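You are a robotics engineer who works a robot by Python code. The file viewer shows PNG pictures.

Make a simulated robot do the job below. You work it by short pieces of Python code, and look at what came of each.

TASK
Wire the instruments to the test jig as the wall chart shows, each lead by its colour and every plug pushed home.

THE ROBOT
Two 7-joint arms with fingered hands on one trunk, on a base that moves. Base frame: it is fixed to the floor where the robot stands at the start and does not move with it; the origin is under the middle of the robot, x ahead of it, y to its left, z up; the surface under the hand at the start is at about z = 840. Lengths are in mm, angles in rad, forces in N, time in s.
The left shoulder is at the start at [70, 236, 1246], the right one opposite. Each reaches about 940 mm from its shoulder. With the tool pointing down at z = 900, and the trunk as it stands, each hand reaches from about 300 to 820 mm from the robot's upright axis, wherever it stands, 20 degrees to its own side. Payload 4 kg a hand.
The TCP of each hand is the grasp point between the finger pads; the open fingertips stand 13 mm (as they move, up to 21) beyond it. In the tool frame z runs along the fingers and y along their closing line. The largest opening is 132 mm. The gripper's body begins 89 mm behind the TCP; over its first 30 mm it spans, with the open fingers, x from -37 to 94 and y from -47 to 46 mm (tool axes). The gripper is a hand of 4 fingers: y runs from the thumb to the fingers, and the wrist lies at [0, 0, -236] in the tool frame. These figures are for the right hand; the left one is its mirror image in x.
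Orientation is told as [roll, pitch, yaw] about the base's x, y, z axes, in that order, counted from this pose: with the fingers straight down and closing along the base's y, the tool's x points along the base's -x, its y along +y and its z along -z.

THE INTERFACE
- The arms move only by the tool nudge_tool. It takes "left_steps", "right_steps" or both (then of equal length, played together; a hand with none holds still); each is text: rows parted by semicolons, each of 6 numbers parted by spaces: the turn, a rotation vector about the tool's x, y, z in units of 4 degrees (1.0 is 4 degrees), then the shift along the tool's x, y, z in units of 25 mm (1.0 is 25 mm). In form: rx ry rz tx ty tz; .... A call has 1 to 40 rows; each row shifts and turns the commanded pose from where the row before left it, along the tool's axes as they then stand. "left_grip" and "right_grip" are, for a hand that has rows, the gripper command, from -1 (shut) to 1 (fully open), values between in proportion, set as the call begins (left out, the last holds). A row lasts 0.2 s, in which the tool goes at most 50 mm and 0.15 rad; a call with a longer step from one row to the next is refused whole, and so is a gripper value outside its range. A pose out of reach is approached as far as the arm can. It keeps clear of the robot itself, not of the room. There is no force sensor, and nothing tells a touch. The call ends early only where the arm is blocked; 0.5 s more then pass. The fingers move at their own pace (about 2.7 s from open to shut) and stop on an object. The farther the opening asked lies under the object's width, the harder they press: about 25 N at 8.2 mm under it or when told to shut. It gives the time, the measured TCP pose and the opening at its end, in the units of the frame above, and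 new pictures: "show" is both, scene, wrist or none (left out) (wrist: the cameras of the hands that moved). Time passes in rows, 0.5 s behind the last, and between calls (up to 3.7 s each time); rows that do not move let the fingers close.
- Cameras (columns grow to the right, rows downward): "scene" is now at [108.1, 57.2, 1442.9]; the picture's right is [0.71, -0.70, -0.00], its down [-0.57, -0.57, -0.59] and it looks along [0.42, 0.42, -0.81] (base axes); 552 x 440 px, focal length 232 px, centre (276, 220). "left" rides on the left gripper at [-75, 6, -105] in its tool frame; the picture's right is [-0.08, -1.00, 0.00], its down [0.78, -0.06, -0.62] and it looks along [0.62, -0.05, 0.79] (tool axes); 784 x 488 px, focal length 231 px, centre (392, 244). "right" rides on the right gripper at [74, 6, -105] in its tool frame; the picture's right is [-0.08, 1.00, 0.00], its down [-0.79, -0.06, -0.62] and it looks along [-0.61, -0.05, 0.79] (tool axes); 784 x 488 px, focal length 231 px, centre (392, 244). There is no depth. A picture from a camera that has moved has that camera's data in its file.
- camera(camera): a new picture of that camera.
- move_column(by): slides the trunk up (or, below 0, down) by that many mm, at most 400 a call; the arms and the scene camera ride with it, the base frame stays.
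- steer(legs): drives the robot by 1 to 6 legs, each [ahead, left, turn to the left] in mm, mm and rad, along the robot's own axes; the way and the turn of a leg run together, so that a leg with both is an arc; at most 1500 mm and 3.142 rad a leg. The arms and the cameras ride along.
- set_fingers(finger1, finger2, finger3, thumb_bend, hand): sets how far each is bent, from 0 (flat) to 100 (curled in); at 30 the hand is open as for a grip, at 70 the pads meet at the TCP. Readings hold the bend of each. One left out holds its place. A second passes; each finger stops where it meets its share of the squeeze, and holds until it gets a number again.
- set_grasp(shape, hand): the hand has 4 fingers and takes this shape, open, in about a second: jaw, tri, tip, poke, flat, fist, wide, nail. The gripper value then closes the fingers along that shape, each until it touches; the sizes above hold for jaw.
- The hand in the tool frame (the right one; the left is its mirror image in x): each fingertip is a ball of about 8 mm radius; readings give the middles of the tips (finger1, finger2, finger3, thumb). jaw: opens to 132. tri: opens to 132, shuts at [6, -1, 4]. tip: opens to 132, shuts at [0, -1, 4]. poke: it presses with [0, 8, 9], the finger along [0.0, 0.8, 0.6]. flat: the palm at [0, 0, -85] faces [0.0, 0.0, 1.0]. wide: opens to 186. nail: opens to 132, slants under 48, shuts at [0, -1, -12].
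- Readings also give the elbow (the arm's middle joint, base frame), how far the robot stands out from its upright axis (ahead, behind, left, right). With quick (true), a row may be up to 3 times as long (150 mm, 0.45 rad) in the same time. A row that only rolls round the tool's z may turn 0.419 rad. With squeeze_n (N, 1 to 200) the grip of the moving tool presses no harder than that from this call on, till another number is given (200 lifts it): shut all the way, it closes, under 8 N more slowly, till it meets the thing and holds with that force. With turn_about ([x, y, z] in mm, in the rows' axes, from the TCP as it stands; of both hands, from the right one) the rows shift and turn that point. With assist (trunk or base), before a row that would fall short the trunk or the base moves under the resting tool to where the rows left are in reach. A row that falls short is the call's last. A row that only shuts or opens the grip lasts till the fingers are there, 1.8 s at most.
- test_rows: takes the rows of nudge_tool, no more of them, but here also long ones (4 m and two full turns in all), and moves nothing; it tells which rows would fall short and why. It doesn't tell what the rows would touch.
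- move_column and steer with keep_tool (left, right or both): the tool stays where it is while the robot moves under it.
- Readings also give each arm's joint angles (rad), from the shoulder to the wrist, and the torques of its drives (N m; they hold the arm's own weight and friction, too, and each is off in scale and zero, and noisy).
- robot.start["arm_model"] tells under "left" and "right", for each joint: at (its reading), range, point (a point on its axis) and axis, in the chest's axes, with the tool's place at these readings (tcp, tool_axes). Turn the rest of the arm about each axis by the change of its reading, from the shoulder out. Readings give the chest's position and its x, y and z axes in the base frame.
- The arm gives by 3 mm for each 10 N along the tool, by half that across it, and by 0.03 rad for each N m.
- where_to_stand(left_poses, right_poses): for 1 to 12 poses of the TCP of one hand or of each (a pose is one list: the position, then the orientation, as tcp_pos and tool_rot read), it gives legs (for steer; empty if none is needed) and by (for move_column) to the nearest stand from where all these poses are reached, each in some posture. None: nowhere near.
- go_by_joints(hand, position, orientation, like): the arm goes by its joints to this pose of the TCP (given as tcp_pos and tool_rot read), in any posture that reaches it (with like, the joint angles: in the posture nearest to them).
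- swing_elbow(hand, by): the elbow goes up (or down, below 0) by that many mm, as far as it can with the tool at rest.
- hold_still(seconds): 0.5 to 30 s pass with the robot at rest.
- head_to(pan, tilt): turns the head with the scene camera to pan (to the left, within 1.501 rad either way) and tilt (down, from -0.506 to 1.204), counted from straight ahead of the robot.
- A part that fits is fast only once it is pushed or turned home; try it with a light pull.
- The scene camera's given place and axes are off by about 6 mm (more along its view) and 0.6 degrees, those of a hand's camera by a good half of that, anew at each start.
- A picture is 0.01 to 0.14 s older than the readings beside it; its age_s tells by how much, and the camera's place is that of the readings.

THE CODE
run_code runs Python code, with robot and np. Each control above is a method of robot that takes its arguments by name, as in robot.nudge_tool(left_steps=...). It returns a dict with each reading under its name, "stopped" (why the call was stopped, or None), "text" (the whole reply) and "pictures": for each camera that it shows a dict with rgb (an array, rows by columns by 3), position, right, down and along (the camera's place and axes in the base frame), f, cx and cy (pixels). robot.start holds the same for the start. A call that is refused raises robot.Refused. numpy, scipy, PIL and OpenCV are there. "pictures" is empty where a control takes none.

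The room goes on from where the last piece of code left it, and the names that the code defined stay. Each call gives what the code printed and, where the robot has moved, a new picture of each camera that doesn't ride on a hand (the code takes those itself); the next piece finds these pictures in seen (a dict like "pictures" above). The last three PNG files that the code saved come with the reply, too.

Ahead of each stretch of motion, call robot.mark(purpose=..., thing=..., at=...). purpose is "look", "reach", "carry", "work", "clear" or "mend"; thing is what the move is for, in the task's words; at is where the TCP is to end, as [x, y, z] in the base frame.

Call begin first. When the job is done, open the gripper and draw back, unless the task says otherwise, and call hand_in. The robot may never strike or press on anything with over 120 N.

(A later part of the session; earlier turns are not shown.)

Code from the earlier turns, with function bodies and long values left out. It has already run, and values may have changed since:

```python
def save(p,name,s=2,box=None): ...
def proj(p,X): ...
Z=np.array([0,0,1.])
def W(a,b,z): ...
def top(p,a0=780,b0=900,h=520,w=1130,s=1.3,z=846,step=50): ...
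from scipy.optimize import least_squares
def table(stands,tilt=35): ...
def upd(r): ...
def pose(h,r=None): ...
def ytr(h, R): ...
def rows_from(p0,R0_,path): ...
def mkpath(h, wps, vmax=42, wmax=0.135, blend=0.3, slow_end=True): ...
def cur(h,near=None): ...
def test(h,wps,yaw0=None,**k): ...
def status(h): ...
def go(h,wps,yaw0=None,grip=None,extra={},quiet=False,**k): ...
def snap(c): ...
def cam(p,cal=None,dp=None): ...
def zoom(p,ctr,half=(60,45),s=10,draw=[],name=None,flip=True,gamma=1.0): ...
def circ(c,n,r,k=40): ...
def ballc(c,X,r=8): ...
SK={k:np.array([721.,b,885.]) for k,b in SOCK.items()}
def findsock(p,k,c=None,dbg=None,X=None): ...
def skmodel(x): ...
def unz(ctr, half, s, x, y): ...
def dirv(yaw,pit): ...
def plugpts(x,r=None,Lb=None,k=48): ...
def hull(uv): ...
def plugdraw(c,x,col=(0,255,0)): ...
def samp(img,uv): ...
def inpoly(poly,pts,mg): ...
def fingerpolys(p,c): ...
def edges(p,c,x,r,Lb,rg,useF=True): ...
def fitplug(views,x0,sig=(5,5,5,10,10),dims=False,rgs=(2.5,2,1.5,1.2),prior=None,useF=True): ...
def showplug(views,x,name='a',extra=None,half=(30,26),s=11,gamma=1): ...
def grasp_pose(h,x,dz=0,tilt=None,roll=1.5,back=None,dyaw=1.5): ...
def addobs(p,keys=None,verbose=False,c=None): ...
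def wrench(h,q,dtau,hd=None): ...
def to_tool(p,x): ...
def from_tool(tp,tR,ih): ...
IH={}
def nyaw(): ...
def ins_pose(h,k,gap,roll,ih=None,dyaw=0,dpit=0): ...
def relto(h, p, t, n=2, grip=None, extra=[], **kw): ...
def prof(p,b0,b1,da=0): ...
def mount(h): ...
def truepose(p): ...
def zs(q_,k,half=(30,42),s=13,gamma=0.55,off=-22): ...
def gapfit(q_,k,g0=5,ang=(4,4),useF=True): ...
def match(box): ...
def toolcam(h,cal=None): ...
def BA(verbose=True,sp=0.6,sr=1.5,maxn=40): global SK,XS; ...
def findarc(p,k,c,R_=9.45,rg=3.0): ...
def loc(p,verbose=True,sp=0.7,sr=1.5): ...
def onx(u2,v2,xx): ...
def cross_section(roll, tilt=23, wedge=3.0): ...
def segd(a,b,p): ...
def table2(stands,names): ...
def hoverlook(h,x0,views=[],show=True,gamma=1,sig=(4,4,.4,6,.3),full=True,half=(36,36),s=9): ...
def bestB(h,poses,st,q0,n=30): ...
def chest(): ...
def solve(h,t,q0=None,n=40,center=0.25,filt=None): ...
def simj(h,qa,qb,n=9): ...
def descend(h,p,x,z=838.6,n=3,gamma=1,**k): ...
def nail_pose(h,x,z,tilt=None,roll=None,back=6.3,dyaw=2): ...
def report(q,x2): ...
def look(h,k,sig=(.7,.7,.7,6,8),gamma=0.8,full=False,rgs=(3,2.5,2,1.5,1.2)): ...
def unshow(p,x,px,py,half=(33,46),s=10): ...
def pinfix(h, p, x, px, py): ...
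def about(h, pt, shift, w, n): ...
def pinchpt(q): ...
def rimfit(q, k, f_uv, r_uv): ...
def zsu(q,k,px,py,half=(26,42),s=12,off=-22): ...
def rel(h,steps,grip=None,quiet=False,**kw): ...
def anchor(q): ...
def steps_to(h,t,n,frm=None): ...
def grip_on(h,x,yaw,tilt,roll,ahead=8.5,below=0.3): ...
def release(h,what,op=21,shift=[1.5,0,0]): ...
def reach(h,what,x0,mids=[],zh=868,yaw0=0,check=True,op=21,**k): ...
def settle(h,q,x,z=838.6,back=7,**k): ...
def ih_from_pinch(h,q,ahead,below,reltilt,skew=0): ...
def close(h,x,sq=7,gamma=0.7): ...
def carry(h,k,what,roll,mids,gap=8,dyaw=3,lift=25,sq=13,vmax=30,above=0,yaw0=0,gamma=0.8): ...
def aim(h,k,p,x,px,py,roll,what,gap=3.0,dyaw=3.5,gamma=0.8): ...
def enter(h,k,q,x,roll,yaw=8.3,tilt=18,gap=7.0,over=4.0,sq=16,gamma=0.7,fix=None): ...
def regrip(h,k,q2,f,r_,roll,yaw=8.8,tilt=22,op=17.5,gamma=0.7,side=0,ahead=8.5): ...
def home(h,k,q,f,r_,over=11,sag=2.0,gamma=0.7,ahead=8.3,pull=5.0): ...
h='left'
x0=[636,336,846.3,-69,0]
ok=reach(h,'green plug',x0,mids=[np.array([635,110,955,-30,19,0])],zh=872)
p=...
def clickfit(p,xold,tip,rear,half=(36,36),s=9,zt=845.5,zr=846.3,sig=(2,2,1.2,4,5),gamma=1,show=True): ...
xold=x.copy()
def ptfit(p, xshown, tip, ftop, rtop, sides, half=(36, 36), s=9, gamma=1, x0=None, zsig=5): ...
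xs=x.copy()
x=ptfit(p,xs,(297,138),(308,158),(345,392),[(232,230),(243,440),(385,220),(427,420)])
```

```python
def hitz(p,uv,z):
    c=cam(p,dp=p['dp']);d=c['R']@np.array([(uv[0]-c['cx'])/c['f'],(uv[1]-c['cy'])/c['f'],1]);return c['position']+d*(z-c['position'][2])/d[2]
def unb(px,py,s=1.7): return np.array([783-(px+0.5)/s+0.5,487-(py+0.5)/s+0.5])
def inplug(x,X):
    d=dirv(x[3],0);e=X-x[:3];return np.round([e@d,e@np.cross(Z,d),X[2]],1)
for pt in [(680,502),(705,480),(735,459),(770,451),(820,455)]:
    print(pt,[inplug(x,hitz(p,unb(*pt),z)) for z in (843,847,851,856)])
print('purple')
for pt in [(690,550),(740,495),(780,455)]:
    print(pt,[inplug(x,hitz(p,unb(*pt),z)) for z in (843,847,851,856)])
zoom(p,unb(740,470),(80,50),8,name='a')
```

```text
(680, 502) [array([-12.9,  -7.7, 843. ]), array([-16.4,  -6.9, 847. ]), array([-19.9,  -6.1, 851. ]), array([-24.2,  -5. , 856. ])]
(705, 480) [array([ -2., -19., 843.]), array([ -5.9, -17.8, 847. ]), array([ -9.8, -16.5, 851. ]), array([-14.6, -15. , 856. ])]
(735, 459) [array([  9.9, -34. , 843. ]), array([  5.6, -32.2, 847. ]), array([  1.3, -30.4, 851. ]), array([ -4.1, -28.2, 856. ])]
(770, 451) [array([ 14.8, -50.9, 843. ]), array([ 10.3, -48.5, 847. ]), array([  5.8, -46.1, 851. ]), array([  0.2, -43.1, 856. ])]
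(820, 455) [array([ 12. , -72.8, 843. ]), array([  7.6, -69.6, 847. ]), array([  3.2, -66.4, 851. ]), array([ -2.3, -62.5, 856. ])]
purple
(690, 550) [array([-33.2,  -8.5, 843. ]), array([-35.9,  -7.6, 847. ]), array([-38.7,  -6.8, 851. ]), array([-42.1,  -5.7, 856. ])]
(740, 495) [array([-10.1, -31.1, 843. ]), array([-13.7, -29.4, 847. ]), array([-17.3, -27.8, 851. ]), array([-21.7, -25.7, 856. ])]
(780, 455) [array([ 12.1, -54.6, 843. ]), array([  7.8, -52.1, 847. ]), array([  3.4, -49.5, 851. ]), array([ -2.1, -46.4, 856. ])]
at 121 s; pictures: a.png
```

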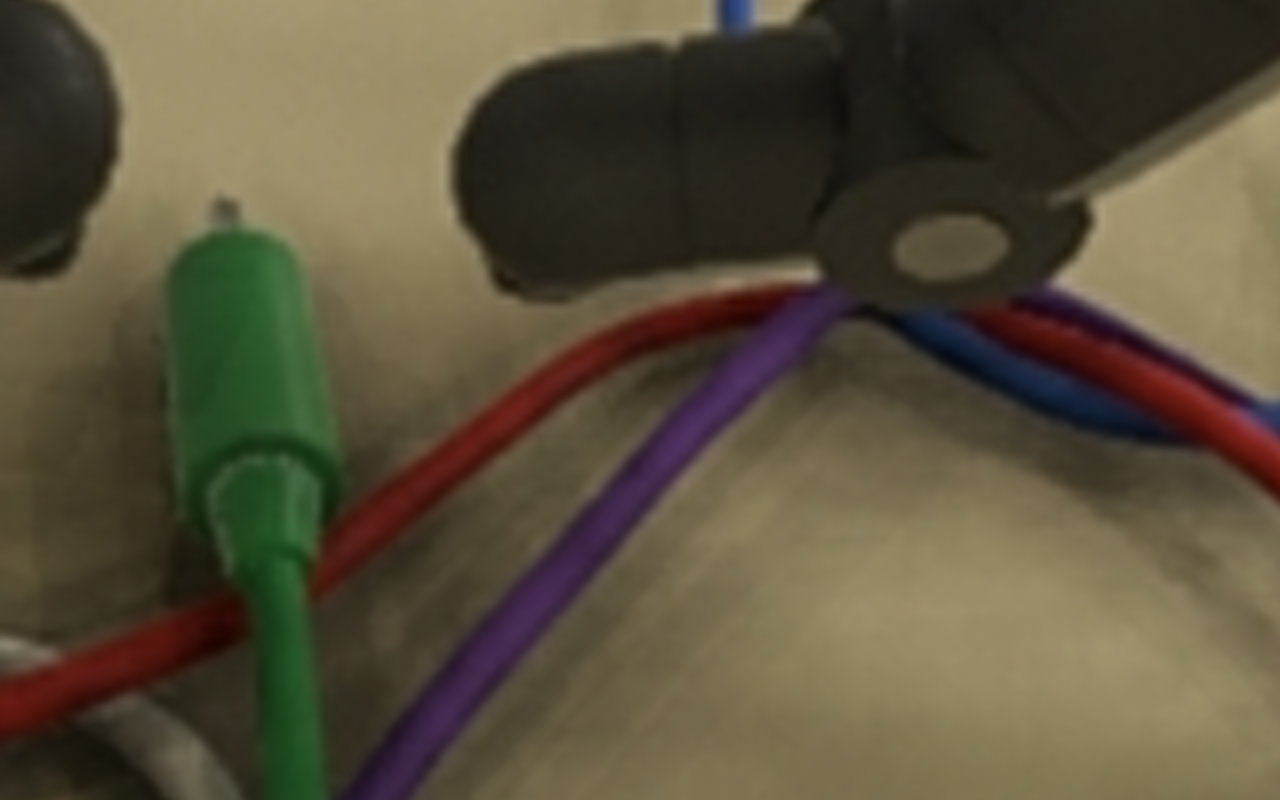

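```python
g=nail_pose(h,x,840.4,back=5.0);side=np.cross(Z,dirv(x[3],0));g[:3]+=side*1.8
relto(h,p,g,n=3,grip=18.5)
q_=loc(snap(h),False);x2,sd=fitplug([q_],x,sig=(1.5,1.5,1,3,2));report(q_,x2)
showplug([q_],x2,'a',half=(36,36),s=9)
zoom(q_,(392,250),(80,50),8,name='b')
```

```text
delta [  4.61  -6.49 -31.26] [0.07 0.04 7.58]
left t 122.1 pose [638.  331.  841.8 -63.6  15.9  -2.9] open 18.2 q [ 1.73  1.14 -2.13  1.54 -0.92  0.24 -0.41] elbow [ 369.  526. 1255.] stopped None
   tips [[-22.4, 102.1, -11.5], [-0.3, 17.4, -10.8], [23.0, 103.8, -13.5], [0.0, -19.4, -11.4]] tq [14.71, -1.44, 6.94, -0.31, 0.37, 0.18, -0.03]
true [638.49 331.03 841.49] plug [642.32 327.58 847.81 -62.2   -8.25] ahead of pinch 8.6 side -1.1 below 3.0 skew -1.8 rel tilt 24.3
at 122 s; pictures: scene, a.png, b.png
```

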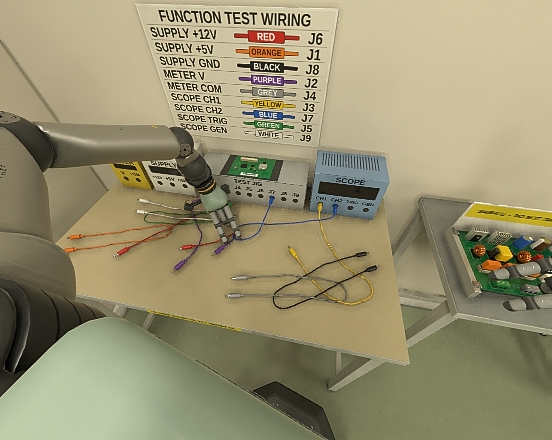

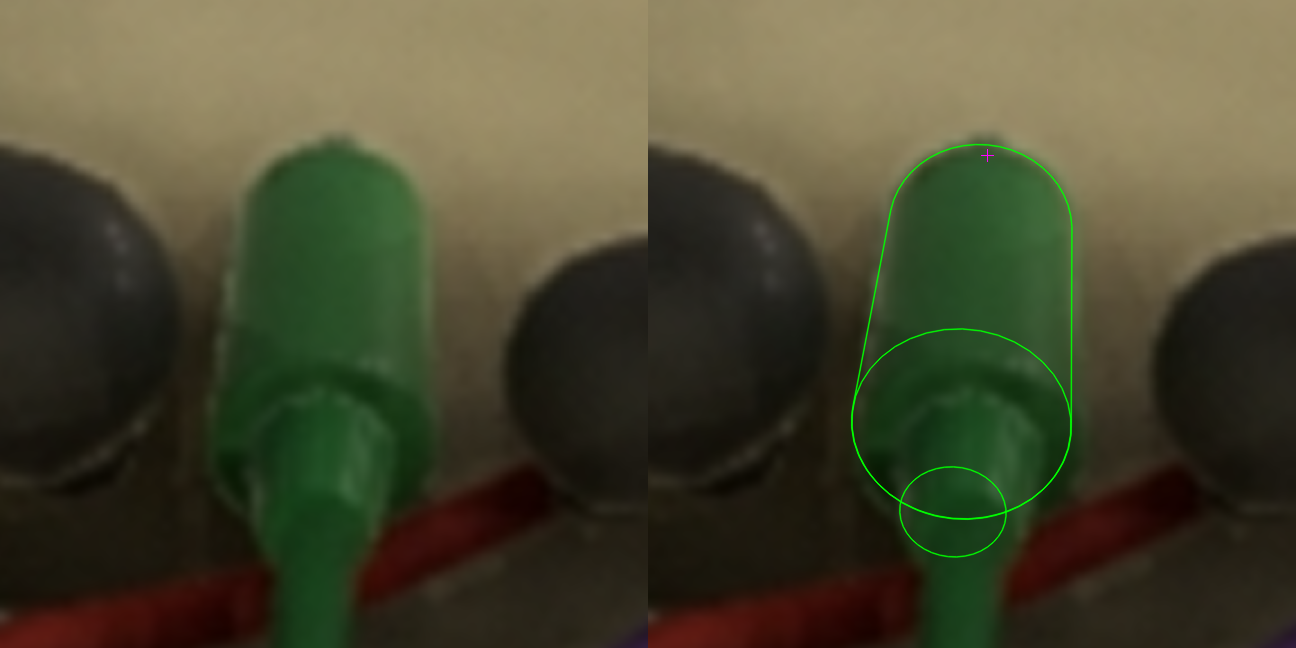

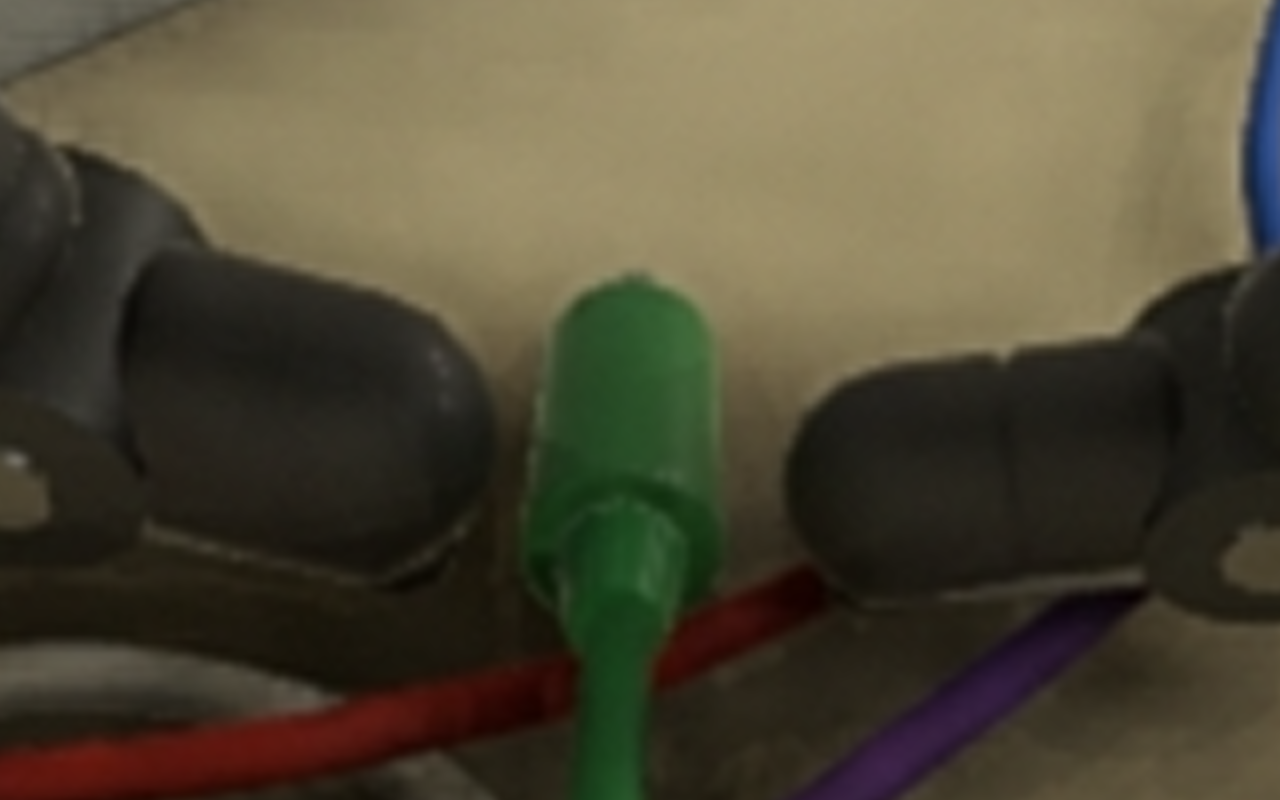

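```python
x3=ptfit(q_,x2,(338,152),(335,143),(322,365),[(243,215),(213,420),(424,220),(435,430)],x0=x,zsig=1.0);report(q_,x3)
status(h)
```

```text
plug [640.72 329.74 848.45 -60.96  -5.21] sd [0.54 1.   0.74 0.35 0.46] res [ 0.2   1.18 -1.9   0.6  -0.59  0.38 -0.82  0.45  0.45 -0.02]
true [638.49 331.03 841.49] plug [640.72 329.74 848.45 -60.96  -5.21] ahead of pinch 5.7 side -0.5 below 3.1 skew -2.9 rel tilt 21.2
left t 122.1 pose [638.  331.  841.8 -63.6  15.9  -2.9] open 18.2 q [ 1.73  1.14 -2.13  1.54 -0.92  0.24 -0.41] elbow [ 369.  526. 1255.] stopped None
   tips [[-22.4, 102.1, -11.5], [-0.3, 17.4, -10.8], [23.0, 103.8, -13.5], [0.0, -19.4, -11.4]] tq [14.71, -1.44, 6.94, -0.31, 0.37, 0.18, -0.03]
at 122 s; pictures: a.png
```

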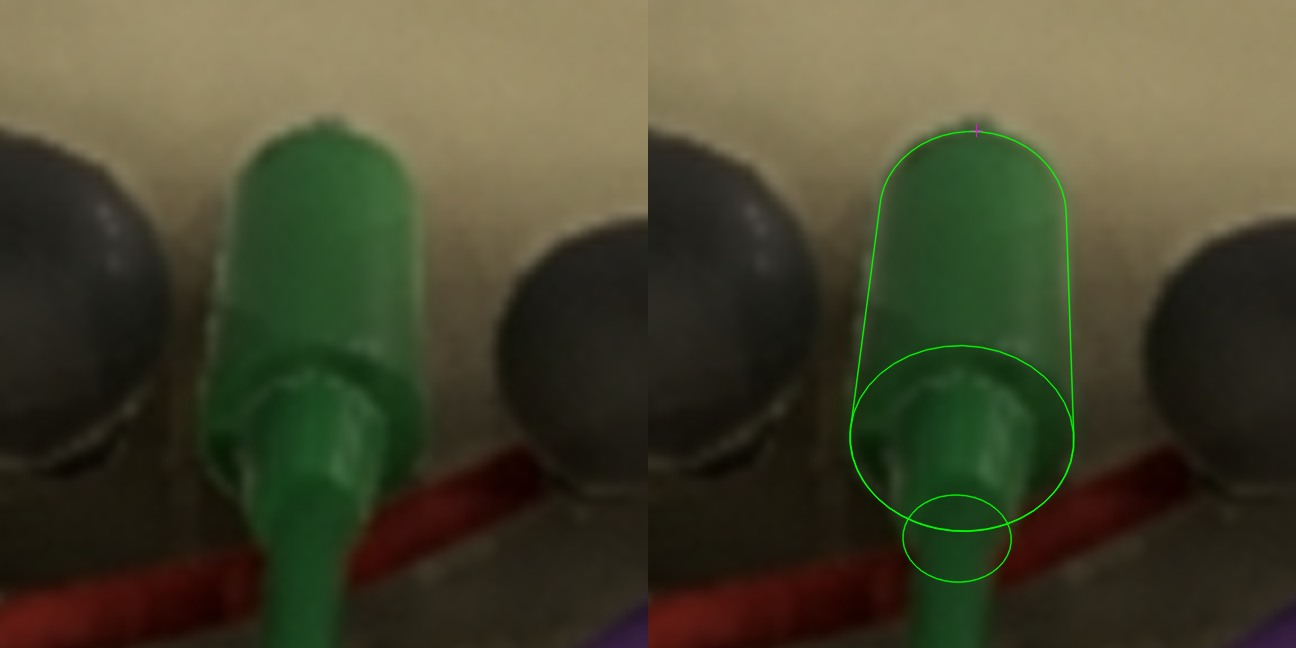

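```python
def close(h,x,sq=7,gamma=0.7,d=[0,0,0]):
    rel(h,[d,[0,0,0]] if np.any(d) else [d],grip=0,squeeze_n=sq)
    q=loc(snap(h),False);tp,tR=truepose(q);t=q['tips'];pc=tp+tR@((t[1]+t[3])/2+[0,0.75,0])
    def pri(y):
        d=dirv(y[3],y[4]);e=y[:3]-pc;e=e-(e@d)*d;return np.array([e@tR[:,1]/0.3])
    x0=np.array(x,float);x0[:3]-=tR[:,1]*pri(x0)[0]*0.3
    x2,sd=fitplug([q],x0,sig=(1,1,.5,2,1),prior=pri,rgs=(2,1.5,1.2));IH[h]=report(q,x2)
    showplug([q],x2,'a',half=(36,36),s=9,gamma=gamma);return q,x2
rel(h,[np.r_[-0.4,0.8,-1.3]],quiet=True)
q_,x=close(h,x3)
```

```text
left t 124.9 pose [637.4 333.9 839.9 -63.6  16.   -3. ] open 9.5 q [ 1.73  1.14 -2.13  1.53 -0.92  0.25 -0.41] elbow [ 372.  527. 1255.] stopped None
   tips [[-23.0, 98.2, -8.0], [0.2, 11.5, -12.1], [23.1, 88.0, -1.6], [-0.4, -14.4, -12.8]] tq [14.25, -2.01, 6.52, -1.16, 0.43, -0.21, -0.11]
true [637.61 333.16 840.31] plug [640.37 328.39 848.14 -65.93  -5.35] ahead of pinch 9.4 side 0.4 below 3.2 skew 1.9 rel tilt 21.5
at 125 s; pictures: scene, a.png
```

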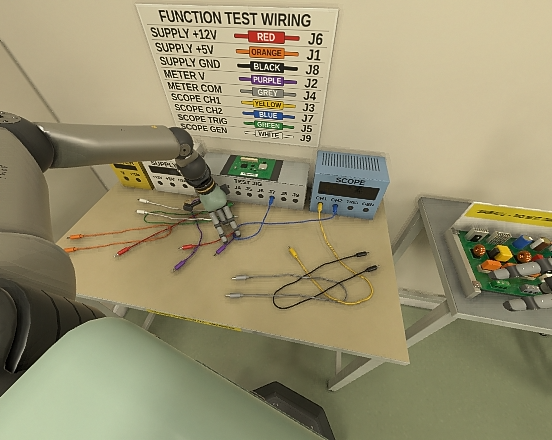

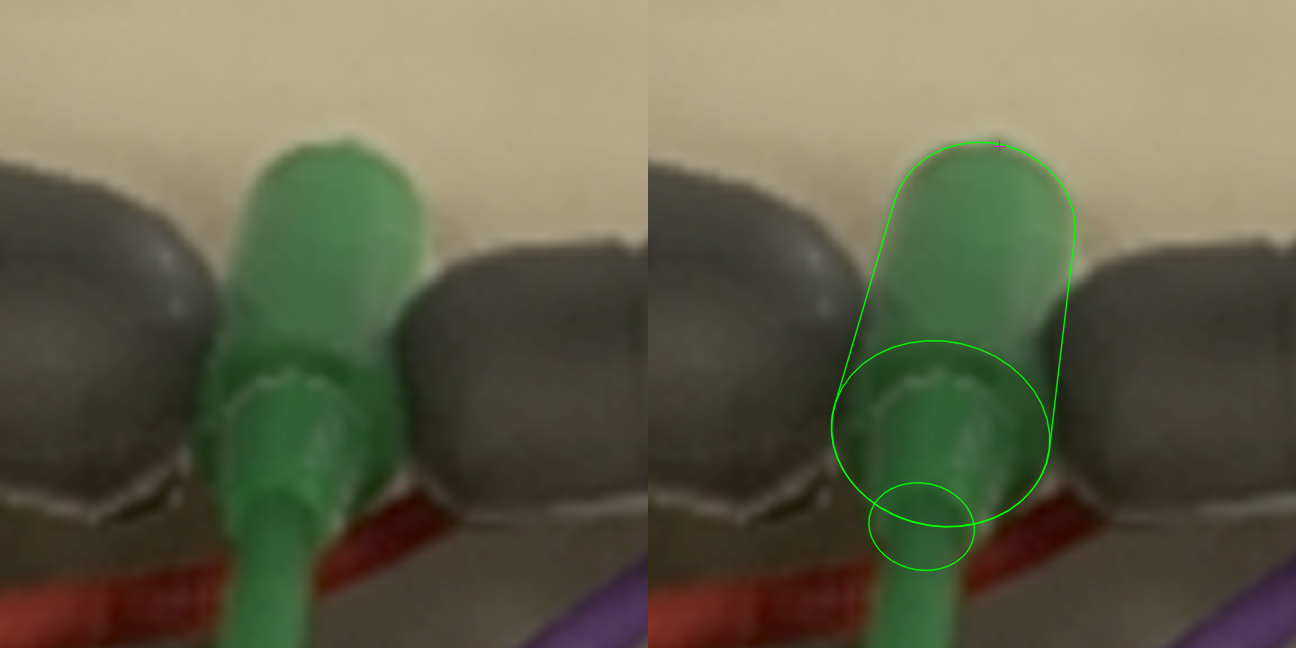

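```python
k='TRIG';what='green plug to SCOPE TRIG'
robot.mark(purpose='carry',thing=what,at=W(690,-72,873).tolist())
rel(h,[[0,0,6],[0,-2,10],[-1,-6,14]],grip=0,squeeze_n=12)
q=loc(snap(h),False);zoom(q,(392,240),(120,80),5,name='a',gamma=0.8);None
```

```text
left t 126.1 pose [639.  326.2 870.4 -63.7  16.   -2.8] open 8.4 q [ 1.78  1.16 -2.1   1.57 -0.99  0.24 -0.39] elbow [ 368.  531. 1263.] stopped None
   tips [[-22.9, 86.1, 0.8], [-0.4, 11.1, -11.9], [23.1, 78.4, 4.6], [-0.4, -14.4, -12.8]] tq [13.94, -2.65, 6.98, -0.8, 0.43, 0.37, -0.07]
at 126 s; pictures: scene, a.png
```

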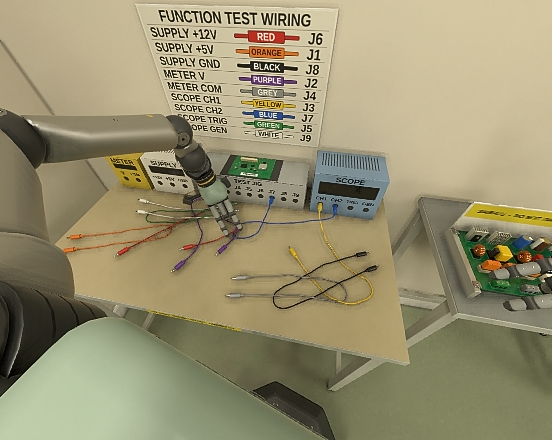

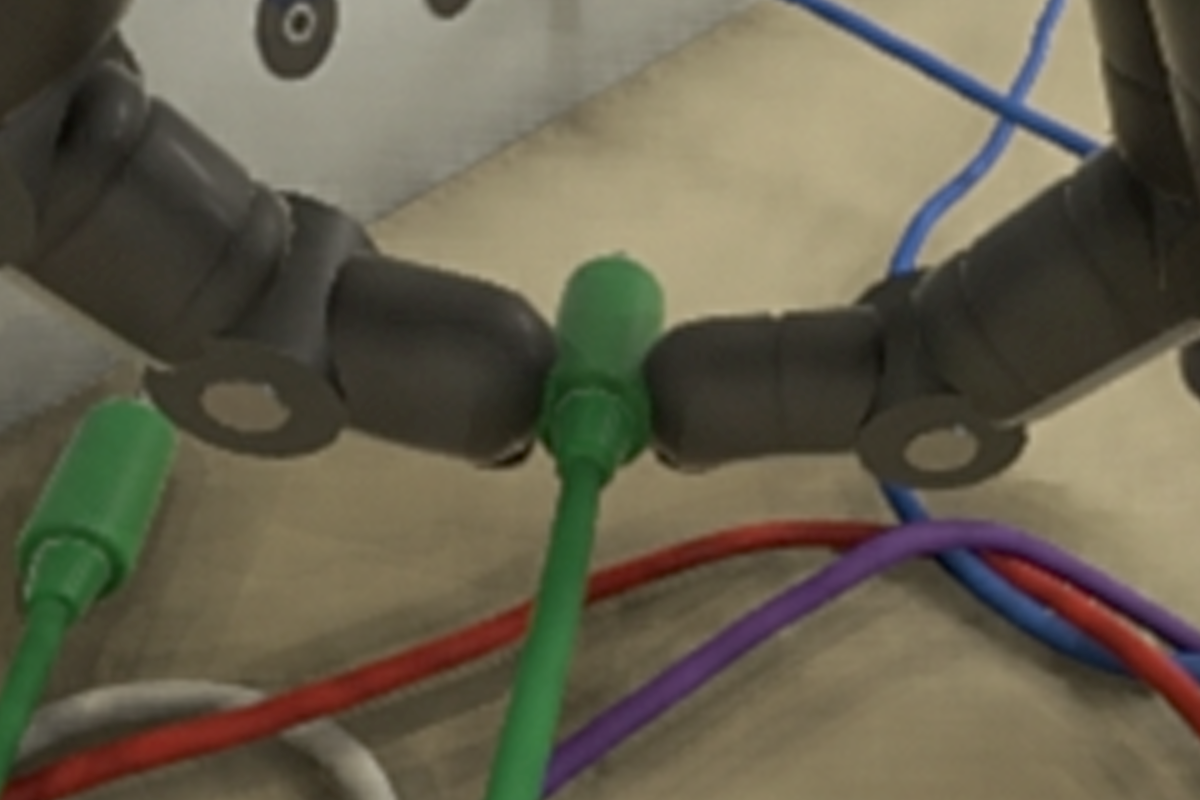

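```python
r=carry(h,k,what,6,[np.array([622,190,925,-60,18,0]),np.array([625,-20,920,-42,20,3])],lift=8,above=8,sq=13,vmax=28)
if r: p,x,e=r
s=snap('scene');save(top(s),'c',1)
```

```text
16 rows
every row is in reach
left fingertips at the last pose, as now bent (base frame): [[672.0, 68.0, 858.0], [666.0, 142.0, 886.0], [712.0, 87.0, 873.0], [658.0, 165.0, 890.0]]
left t 131.2 pose [679.7 -70.5 879.8  -1.6  21.5   6. ] open 8.0 q [ 1.6  -0.01 -1.91  0.99 -1.28 -0.18  1.24] elbow [ 457.  154. 1243.] stopped None
   tips [[-22.4, 85.5, -0.6], [-0.4, 11.1, -11.9], [23.1, 78.4, 4.6], [0.7, -12.8, -12.7]] tq [21.3, -0.29, 5.62, -1.73, 0.06, -0.4, 0.04]
loc [-1.74  0.27  0.66  0.07 -0.16  1.4 ] {'J7*': [0.0, 0.1], 'J8': [-0.0, -0.1], 'J9': [0.1, 0.0], 'TRIG*': [-0.1, 0.1], 'GEN*': [-0.1, -0.0]}
moved in hand [0.02 0.   0.34 0.26 2.78] sd [0.56 0.1  0.33 0.45 0.75]
true [680.26 -71.36 879.13] plug [684.98 -72.42 887.75  -3.22   2.59] ahead of pinch 9.0 side -0.1 below 3.3 skew 1.4 rel tilt 18.8
tip - socket [-8.07 -1.68  4.13]
at 131 s; pictures: scene, a.png, b.png, c.png
```

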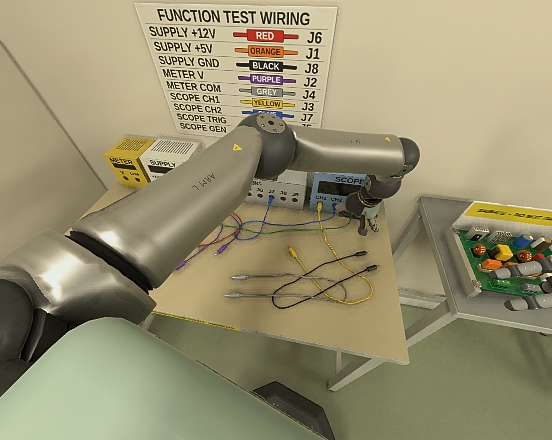

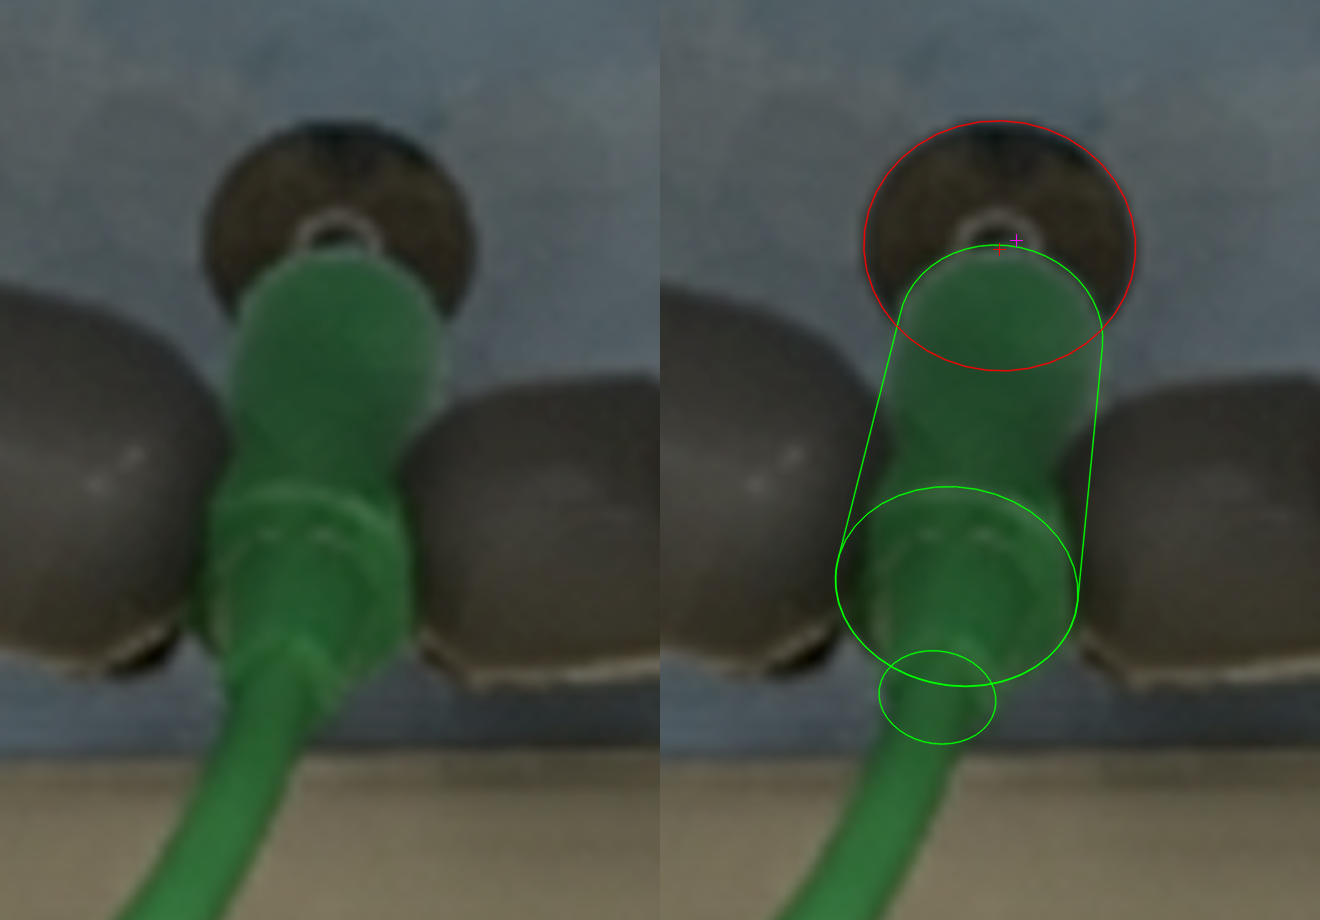

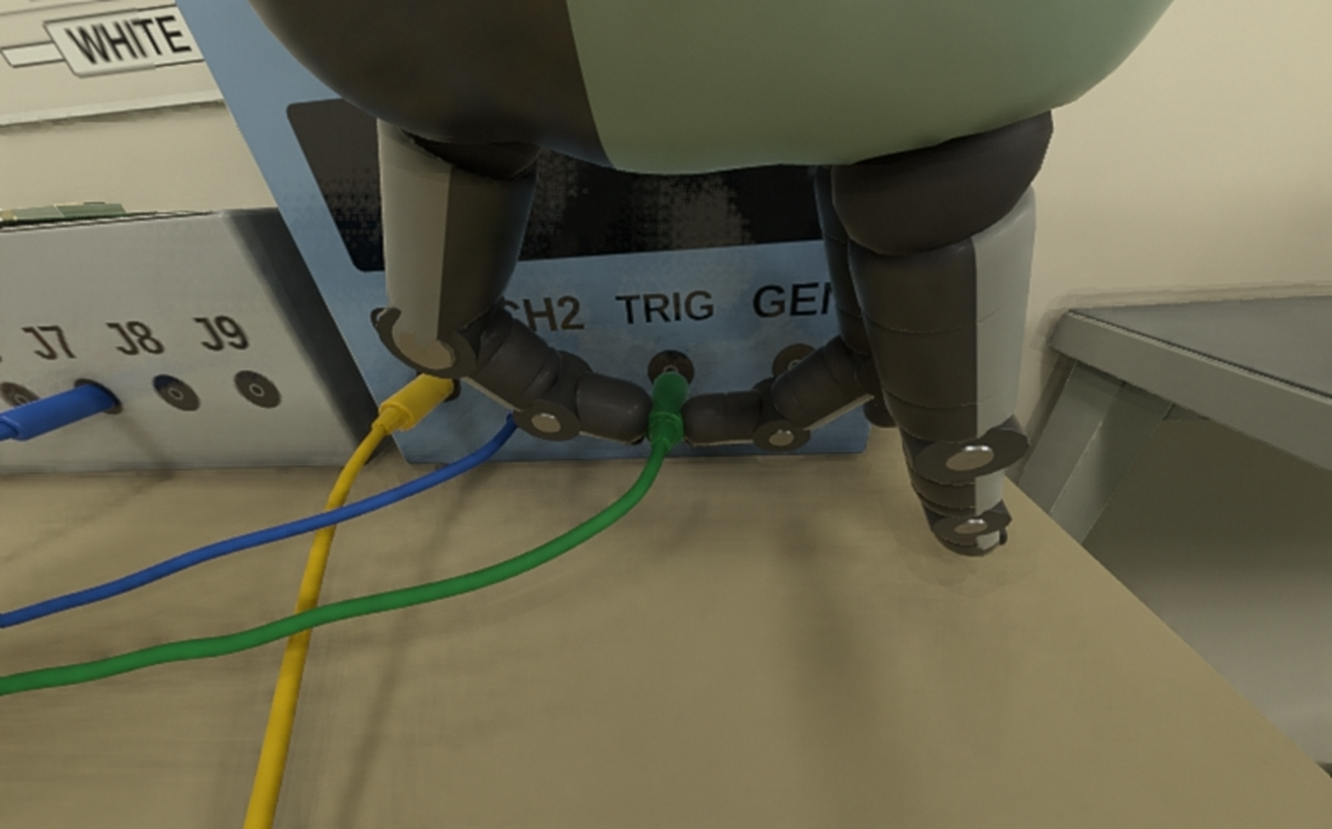

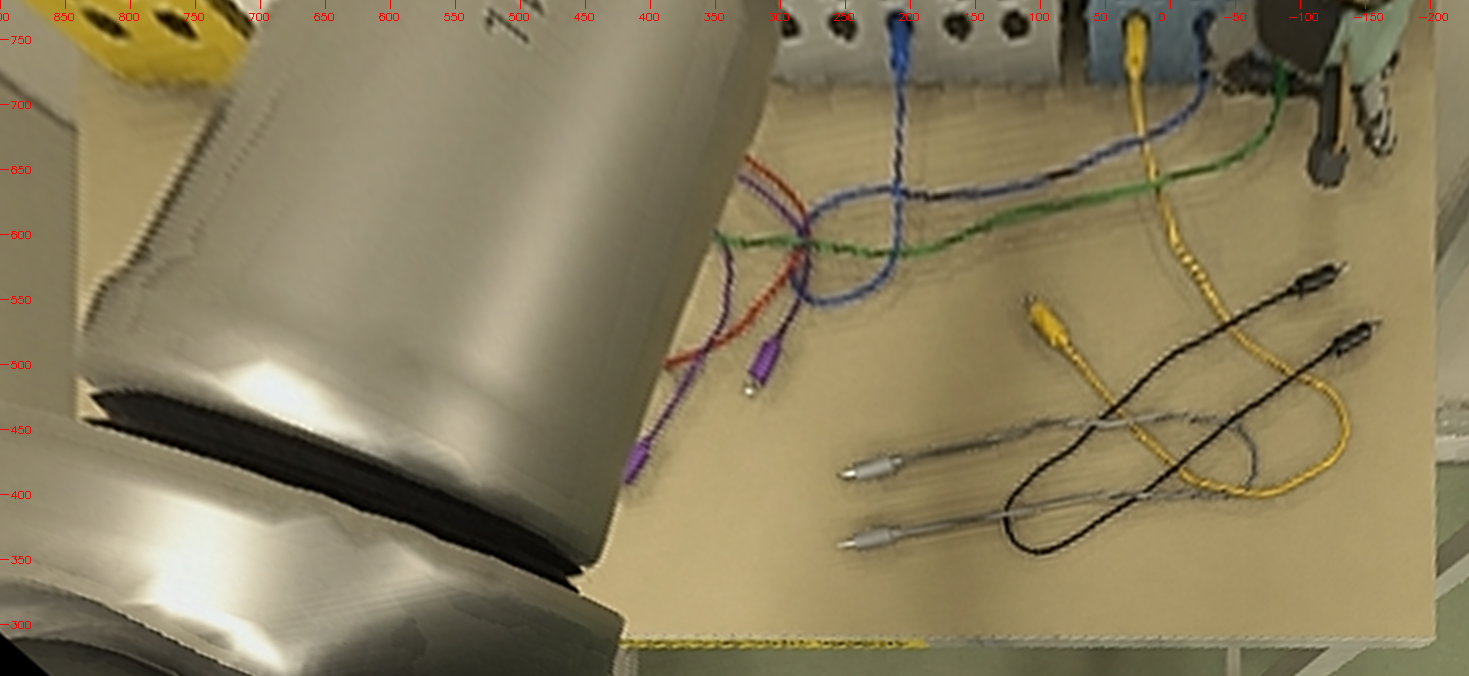

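```python
ims=[zoom(q__,(392,250),(20,30),16,gamma=g_) for q__,g_ in ((q_,0.8),(q,0.8),(p,0.6))]
save(np.hstack(ims),'a',1)
xa=from_tool(*truepose(p),IH[h]);print('from close',xa,'tip',xa[:3]+dirv(*xa[3:])*26.25-SK[k])
showplug([p],xa,'b',half=(33,46),s=10,gamma=0.7)
```

```text
from close [684.96 -72.42 887.41  -3.48  -0.19] tip [-8.06 -1.8   2.51]
at 131 s; pictures: a.png, b.png
```

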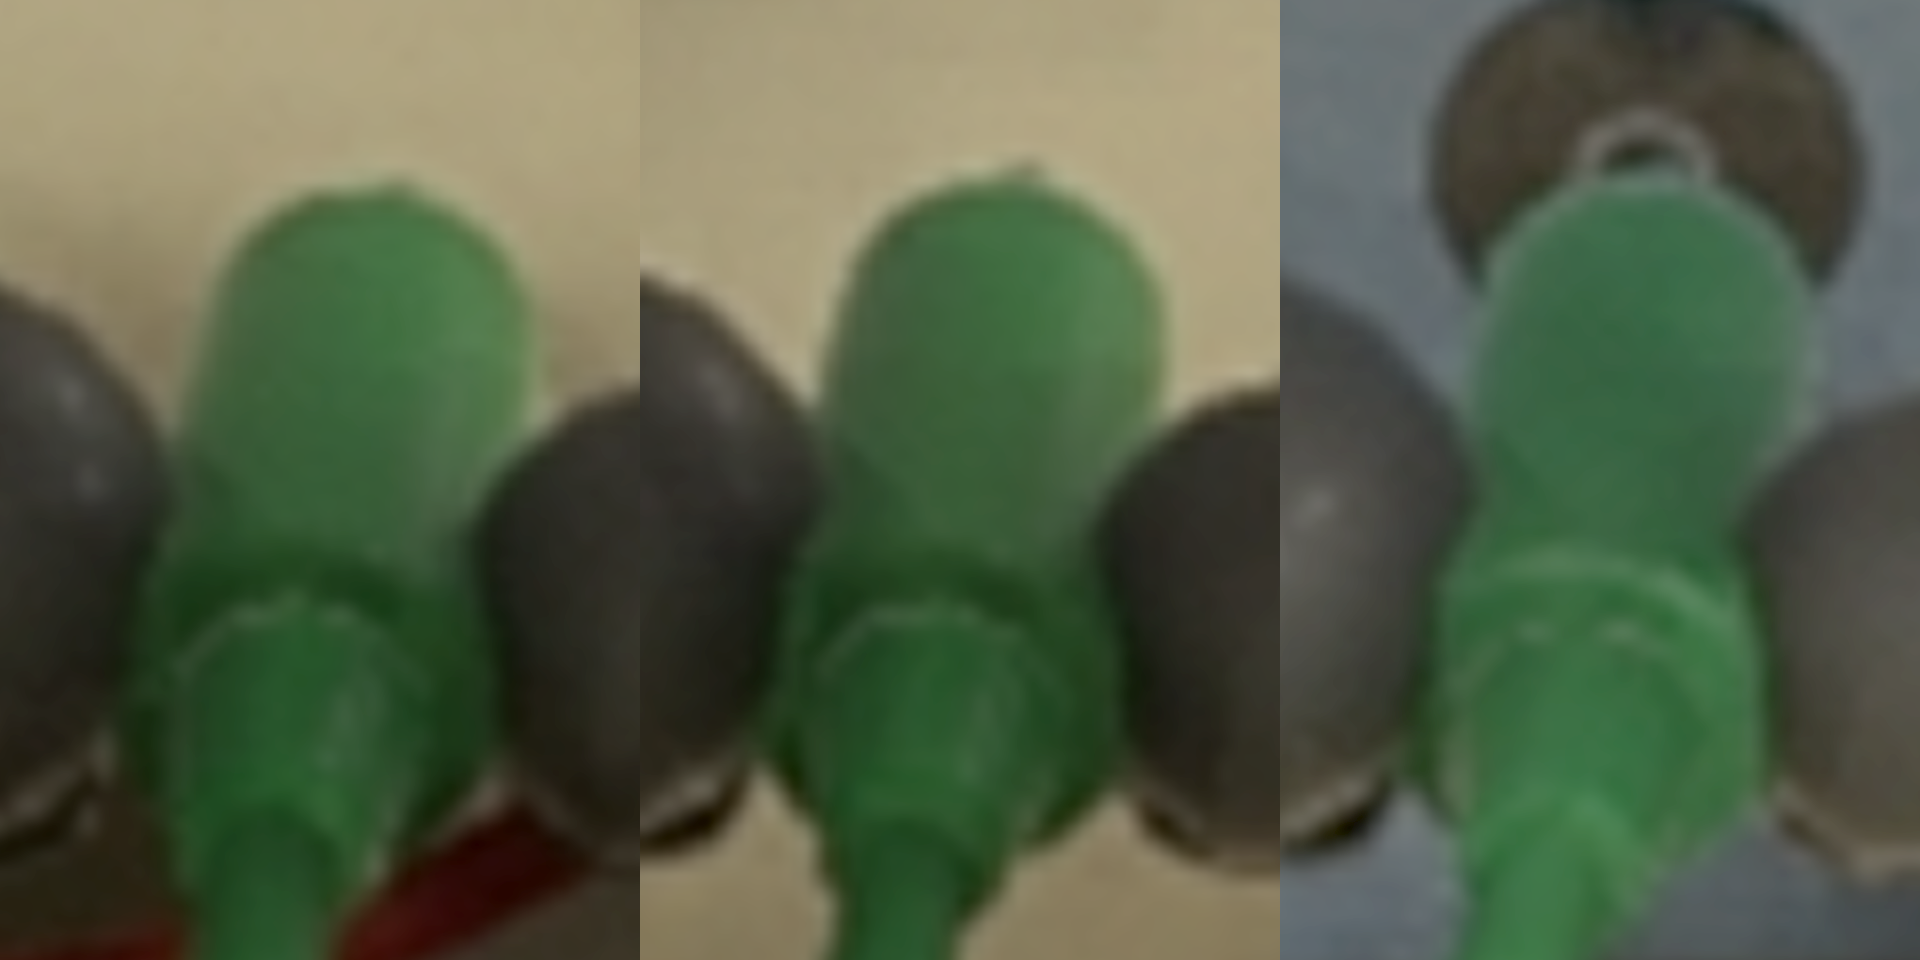

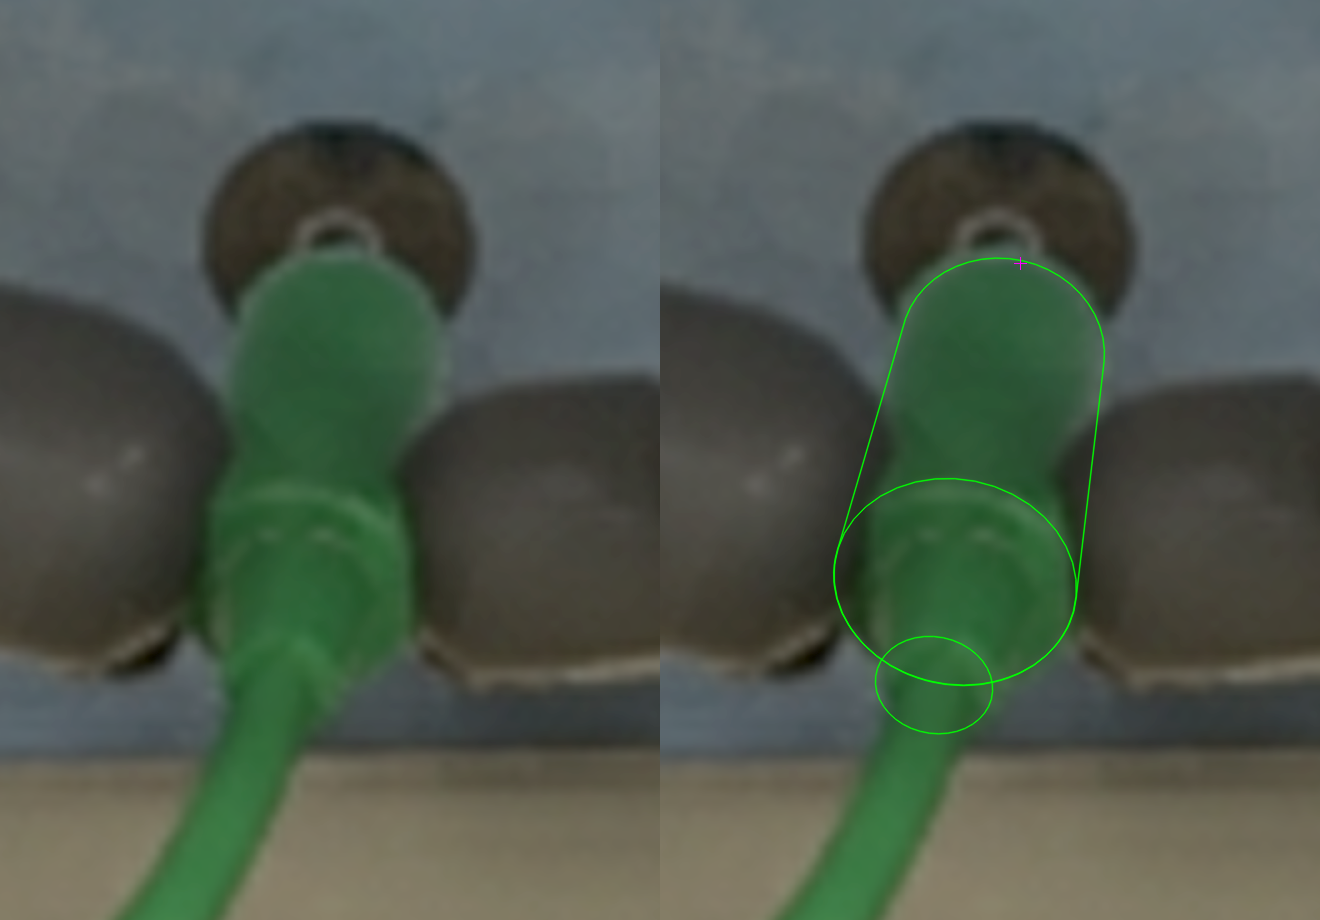

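```python
p,x=aim(h,k,p,x,352,246,6,what)
```

```text
plug [684.99 -72.31 887.61  -2.76   2.  ] tip [711.19 -73.57 888.53]
delta [ 5.11  2.27 -3.72]
left t 132.2 pose [685.3 -69.  874.7  -3.3  21.4   6.1] open 8.0 q [ 1.6  -0.   -1.92  0.98 -1.25 -0.18  1.2 ] elbow [ 455.  157. 1242.] stopped None
   tips [[-22.4, 85.5, -0.6], [-0.4, 11.1, -11.9], [23.1, 78.4, 4.6], [0.7, -12.8, -12.7]] tq [21.9, 0.02, 5.38, -1.79, 0.19, -0.49, -0.06]
tip - socket [-2.57  0.5  -1.52] [690.5  -69.64 882.44  -4.53   1.84]
at 132 s; pictures: scene, a.png
```

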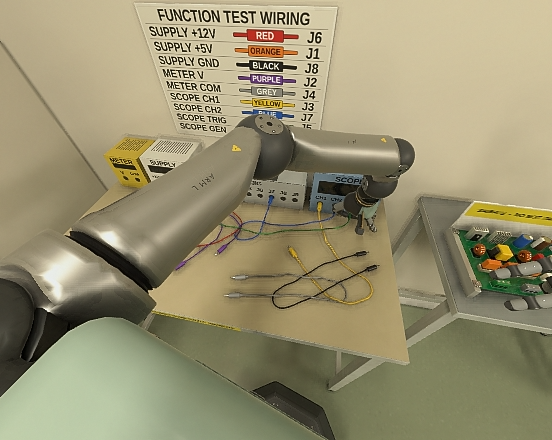

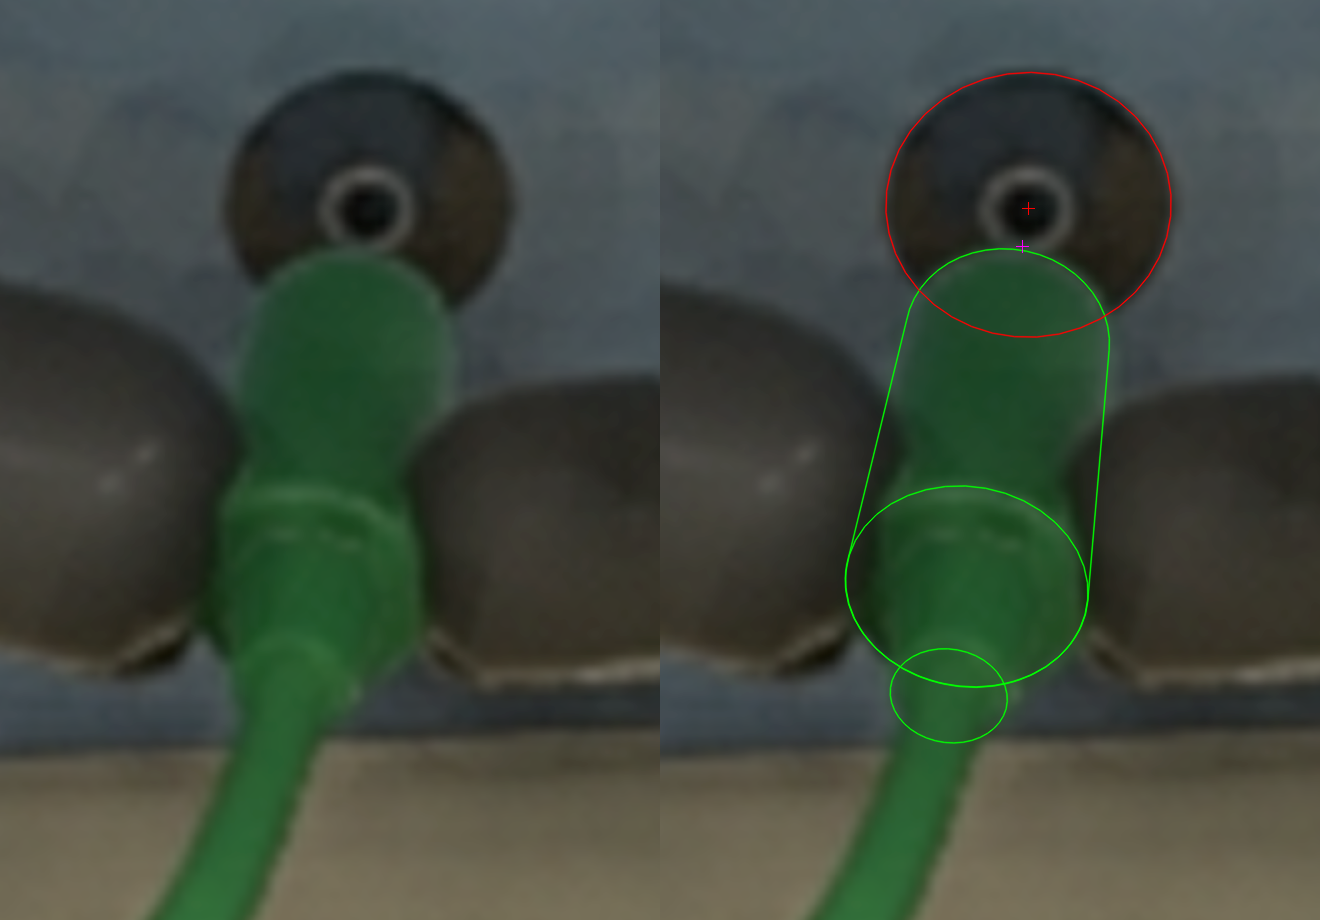

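```python
p2=enter(h,k,p,x,6,tilt=20)
```

```text
left t 134.0 pose [695.5 -71.1 876.5  -8.4  20.2   5.9] open 7.5 q [ 1.61  0.   -1.96  0.96 -1.2  -0.11  1.09] elbow [ 458.  161. 1245.] stopped None
   tips [[-22.4, 85.5, -0.6], [-0.4, 11.1, -11.9], [23.1, 78.4, 4.6], [0.7, -12.8, -12.7]] tq [24.45, 0.36, 5.71, -2.91, 1.34, -1.52, -0.13]
[695.35 -70.   876.88] cmd [698.05 -71.72 877.53] [16.0, 74.0, 26.0, 89.0]
at 134 s; pictures: scene, a.png
```

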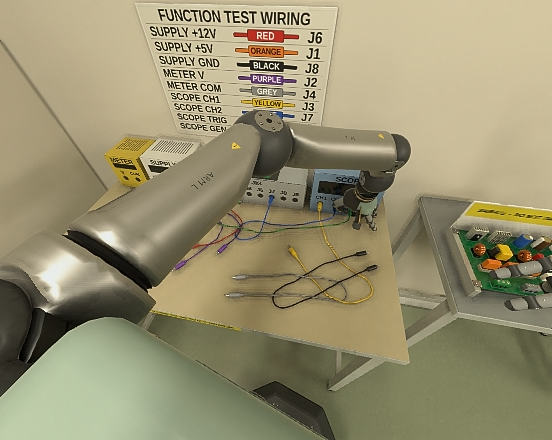

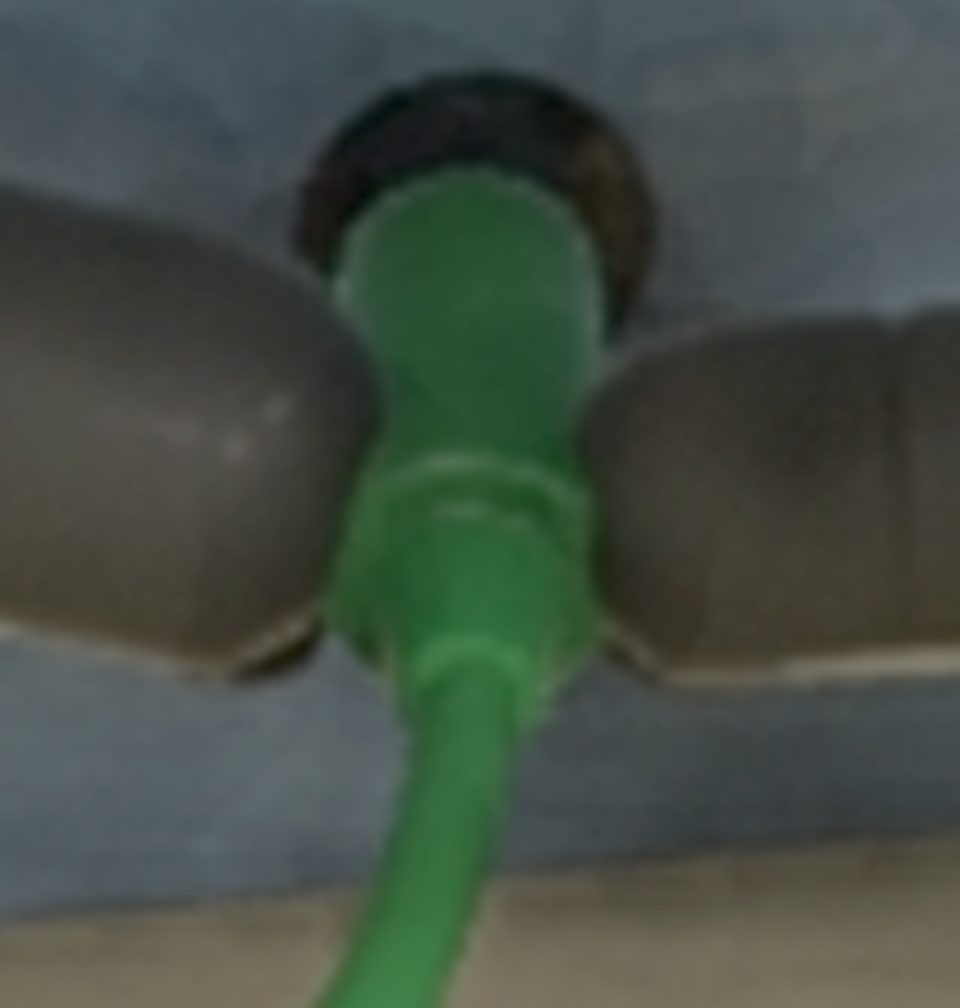

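```python
p4=regrip(h,k,p2,(472,168),(465,461),6,yaw=8.8,side=-1.0)
tp,tR=truepose(p4)
for i,t in enumerate(p4['tips']): print(i,t,tp+tR@t)
```

```text
gap 4.5 yaw -5.1 pitch 0.5 res [-0.07 -0.    0.    0.  ]
true [695.35 -70.   876.88] plug [701.57 -70.65 884.64  -5.06   0.52] ahead of pinch 10.4 side -0.3 below 3.9 skew -3.2 rel tilt 20.0
left t 135.8 pose [697.3 -73.5 871.2  -8.8  22.2   5.8] open 17.9 q [ 1.61  0.01 -1.96  1.   -1.18 -0.16  1.11] elbow [ 456.  163. 1243.] stopped None
   tips [[-23.7, 95.3, -6.1], [0.0, 17.1, -10.5], [23.3, 96.0, -7.0], [-0.5, -18.9, -12.3]] tq [21.24, 0.74, 5.12, -1.78, 0.07, -0.19, -0.04]
true [696.76 -72.75 871.86] miss [0.81 0.07 1.27]
0 [-23.7  95.3  -6.1] [ 658.5  -162.45  858.78]
1 [  0.   17.1 -10.5] [690.11 -89.95 879.77]
2 [23.3 96.  -7. ] [ 700.77 -171.56  877.23]
3 [ -0.5 -18.9 -12.3] [694.37 -54.53 884.93]
at 136 s; pictures: scene, a.png
```

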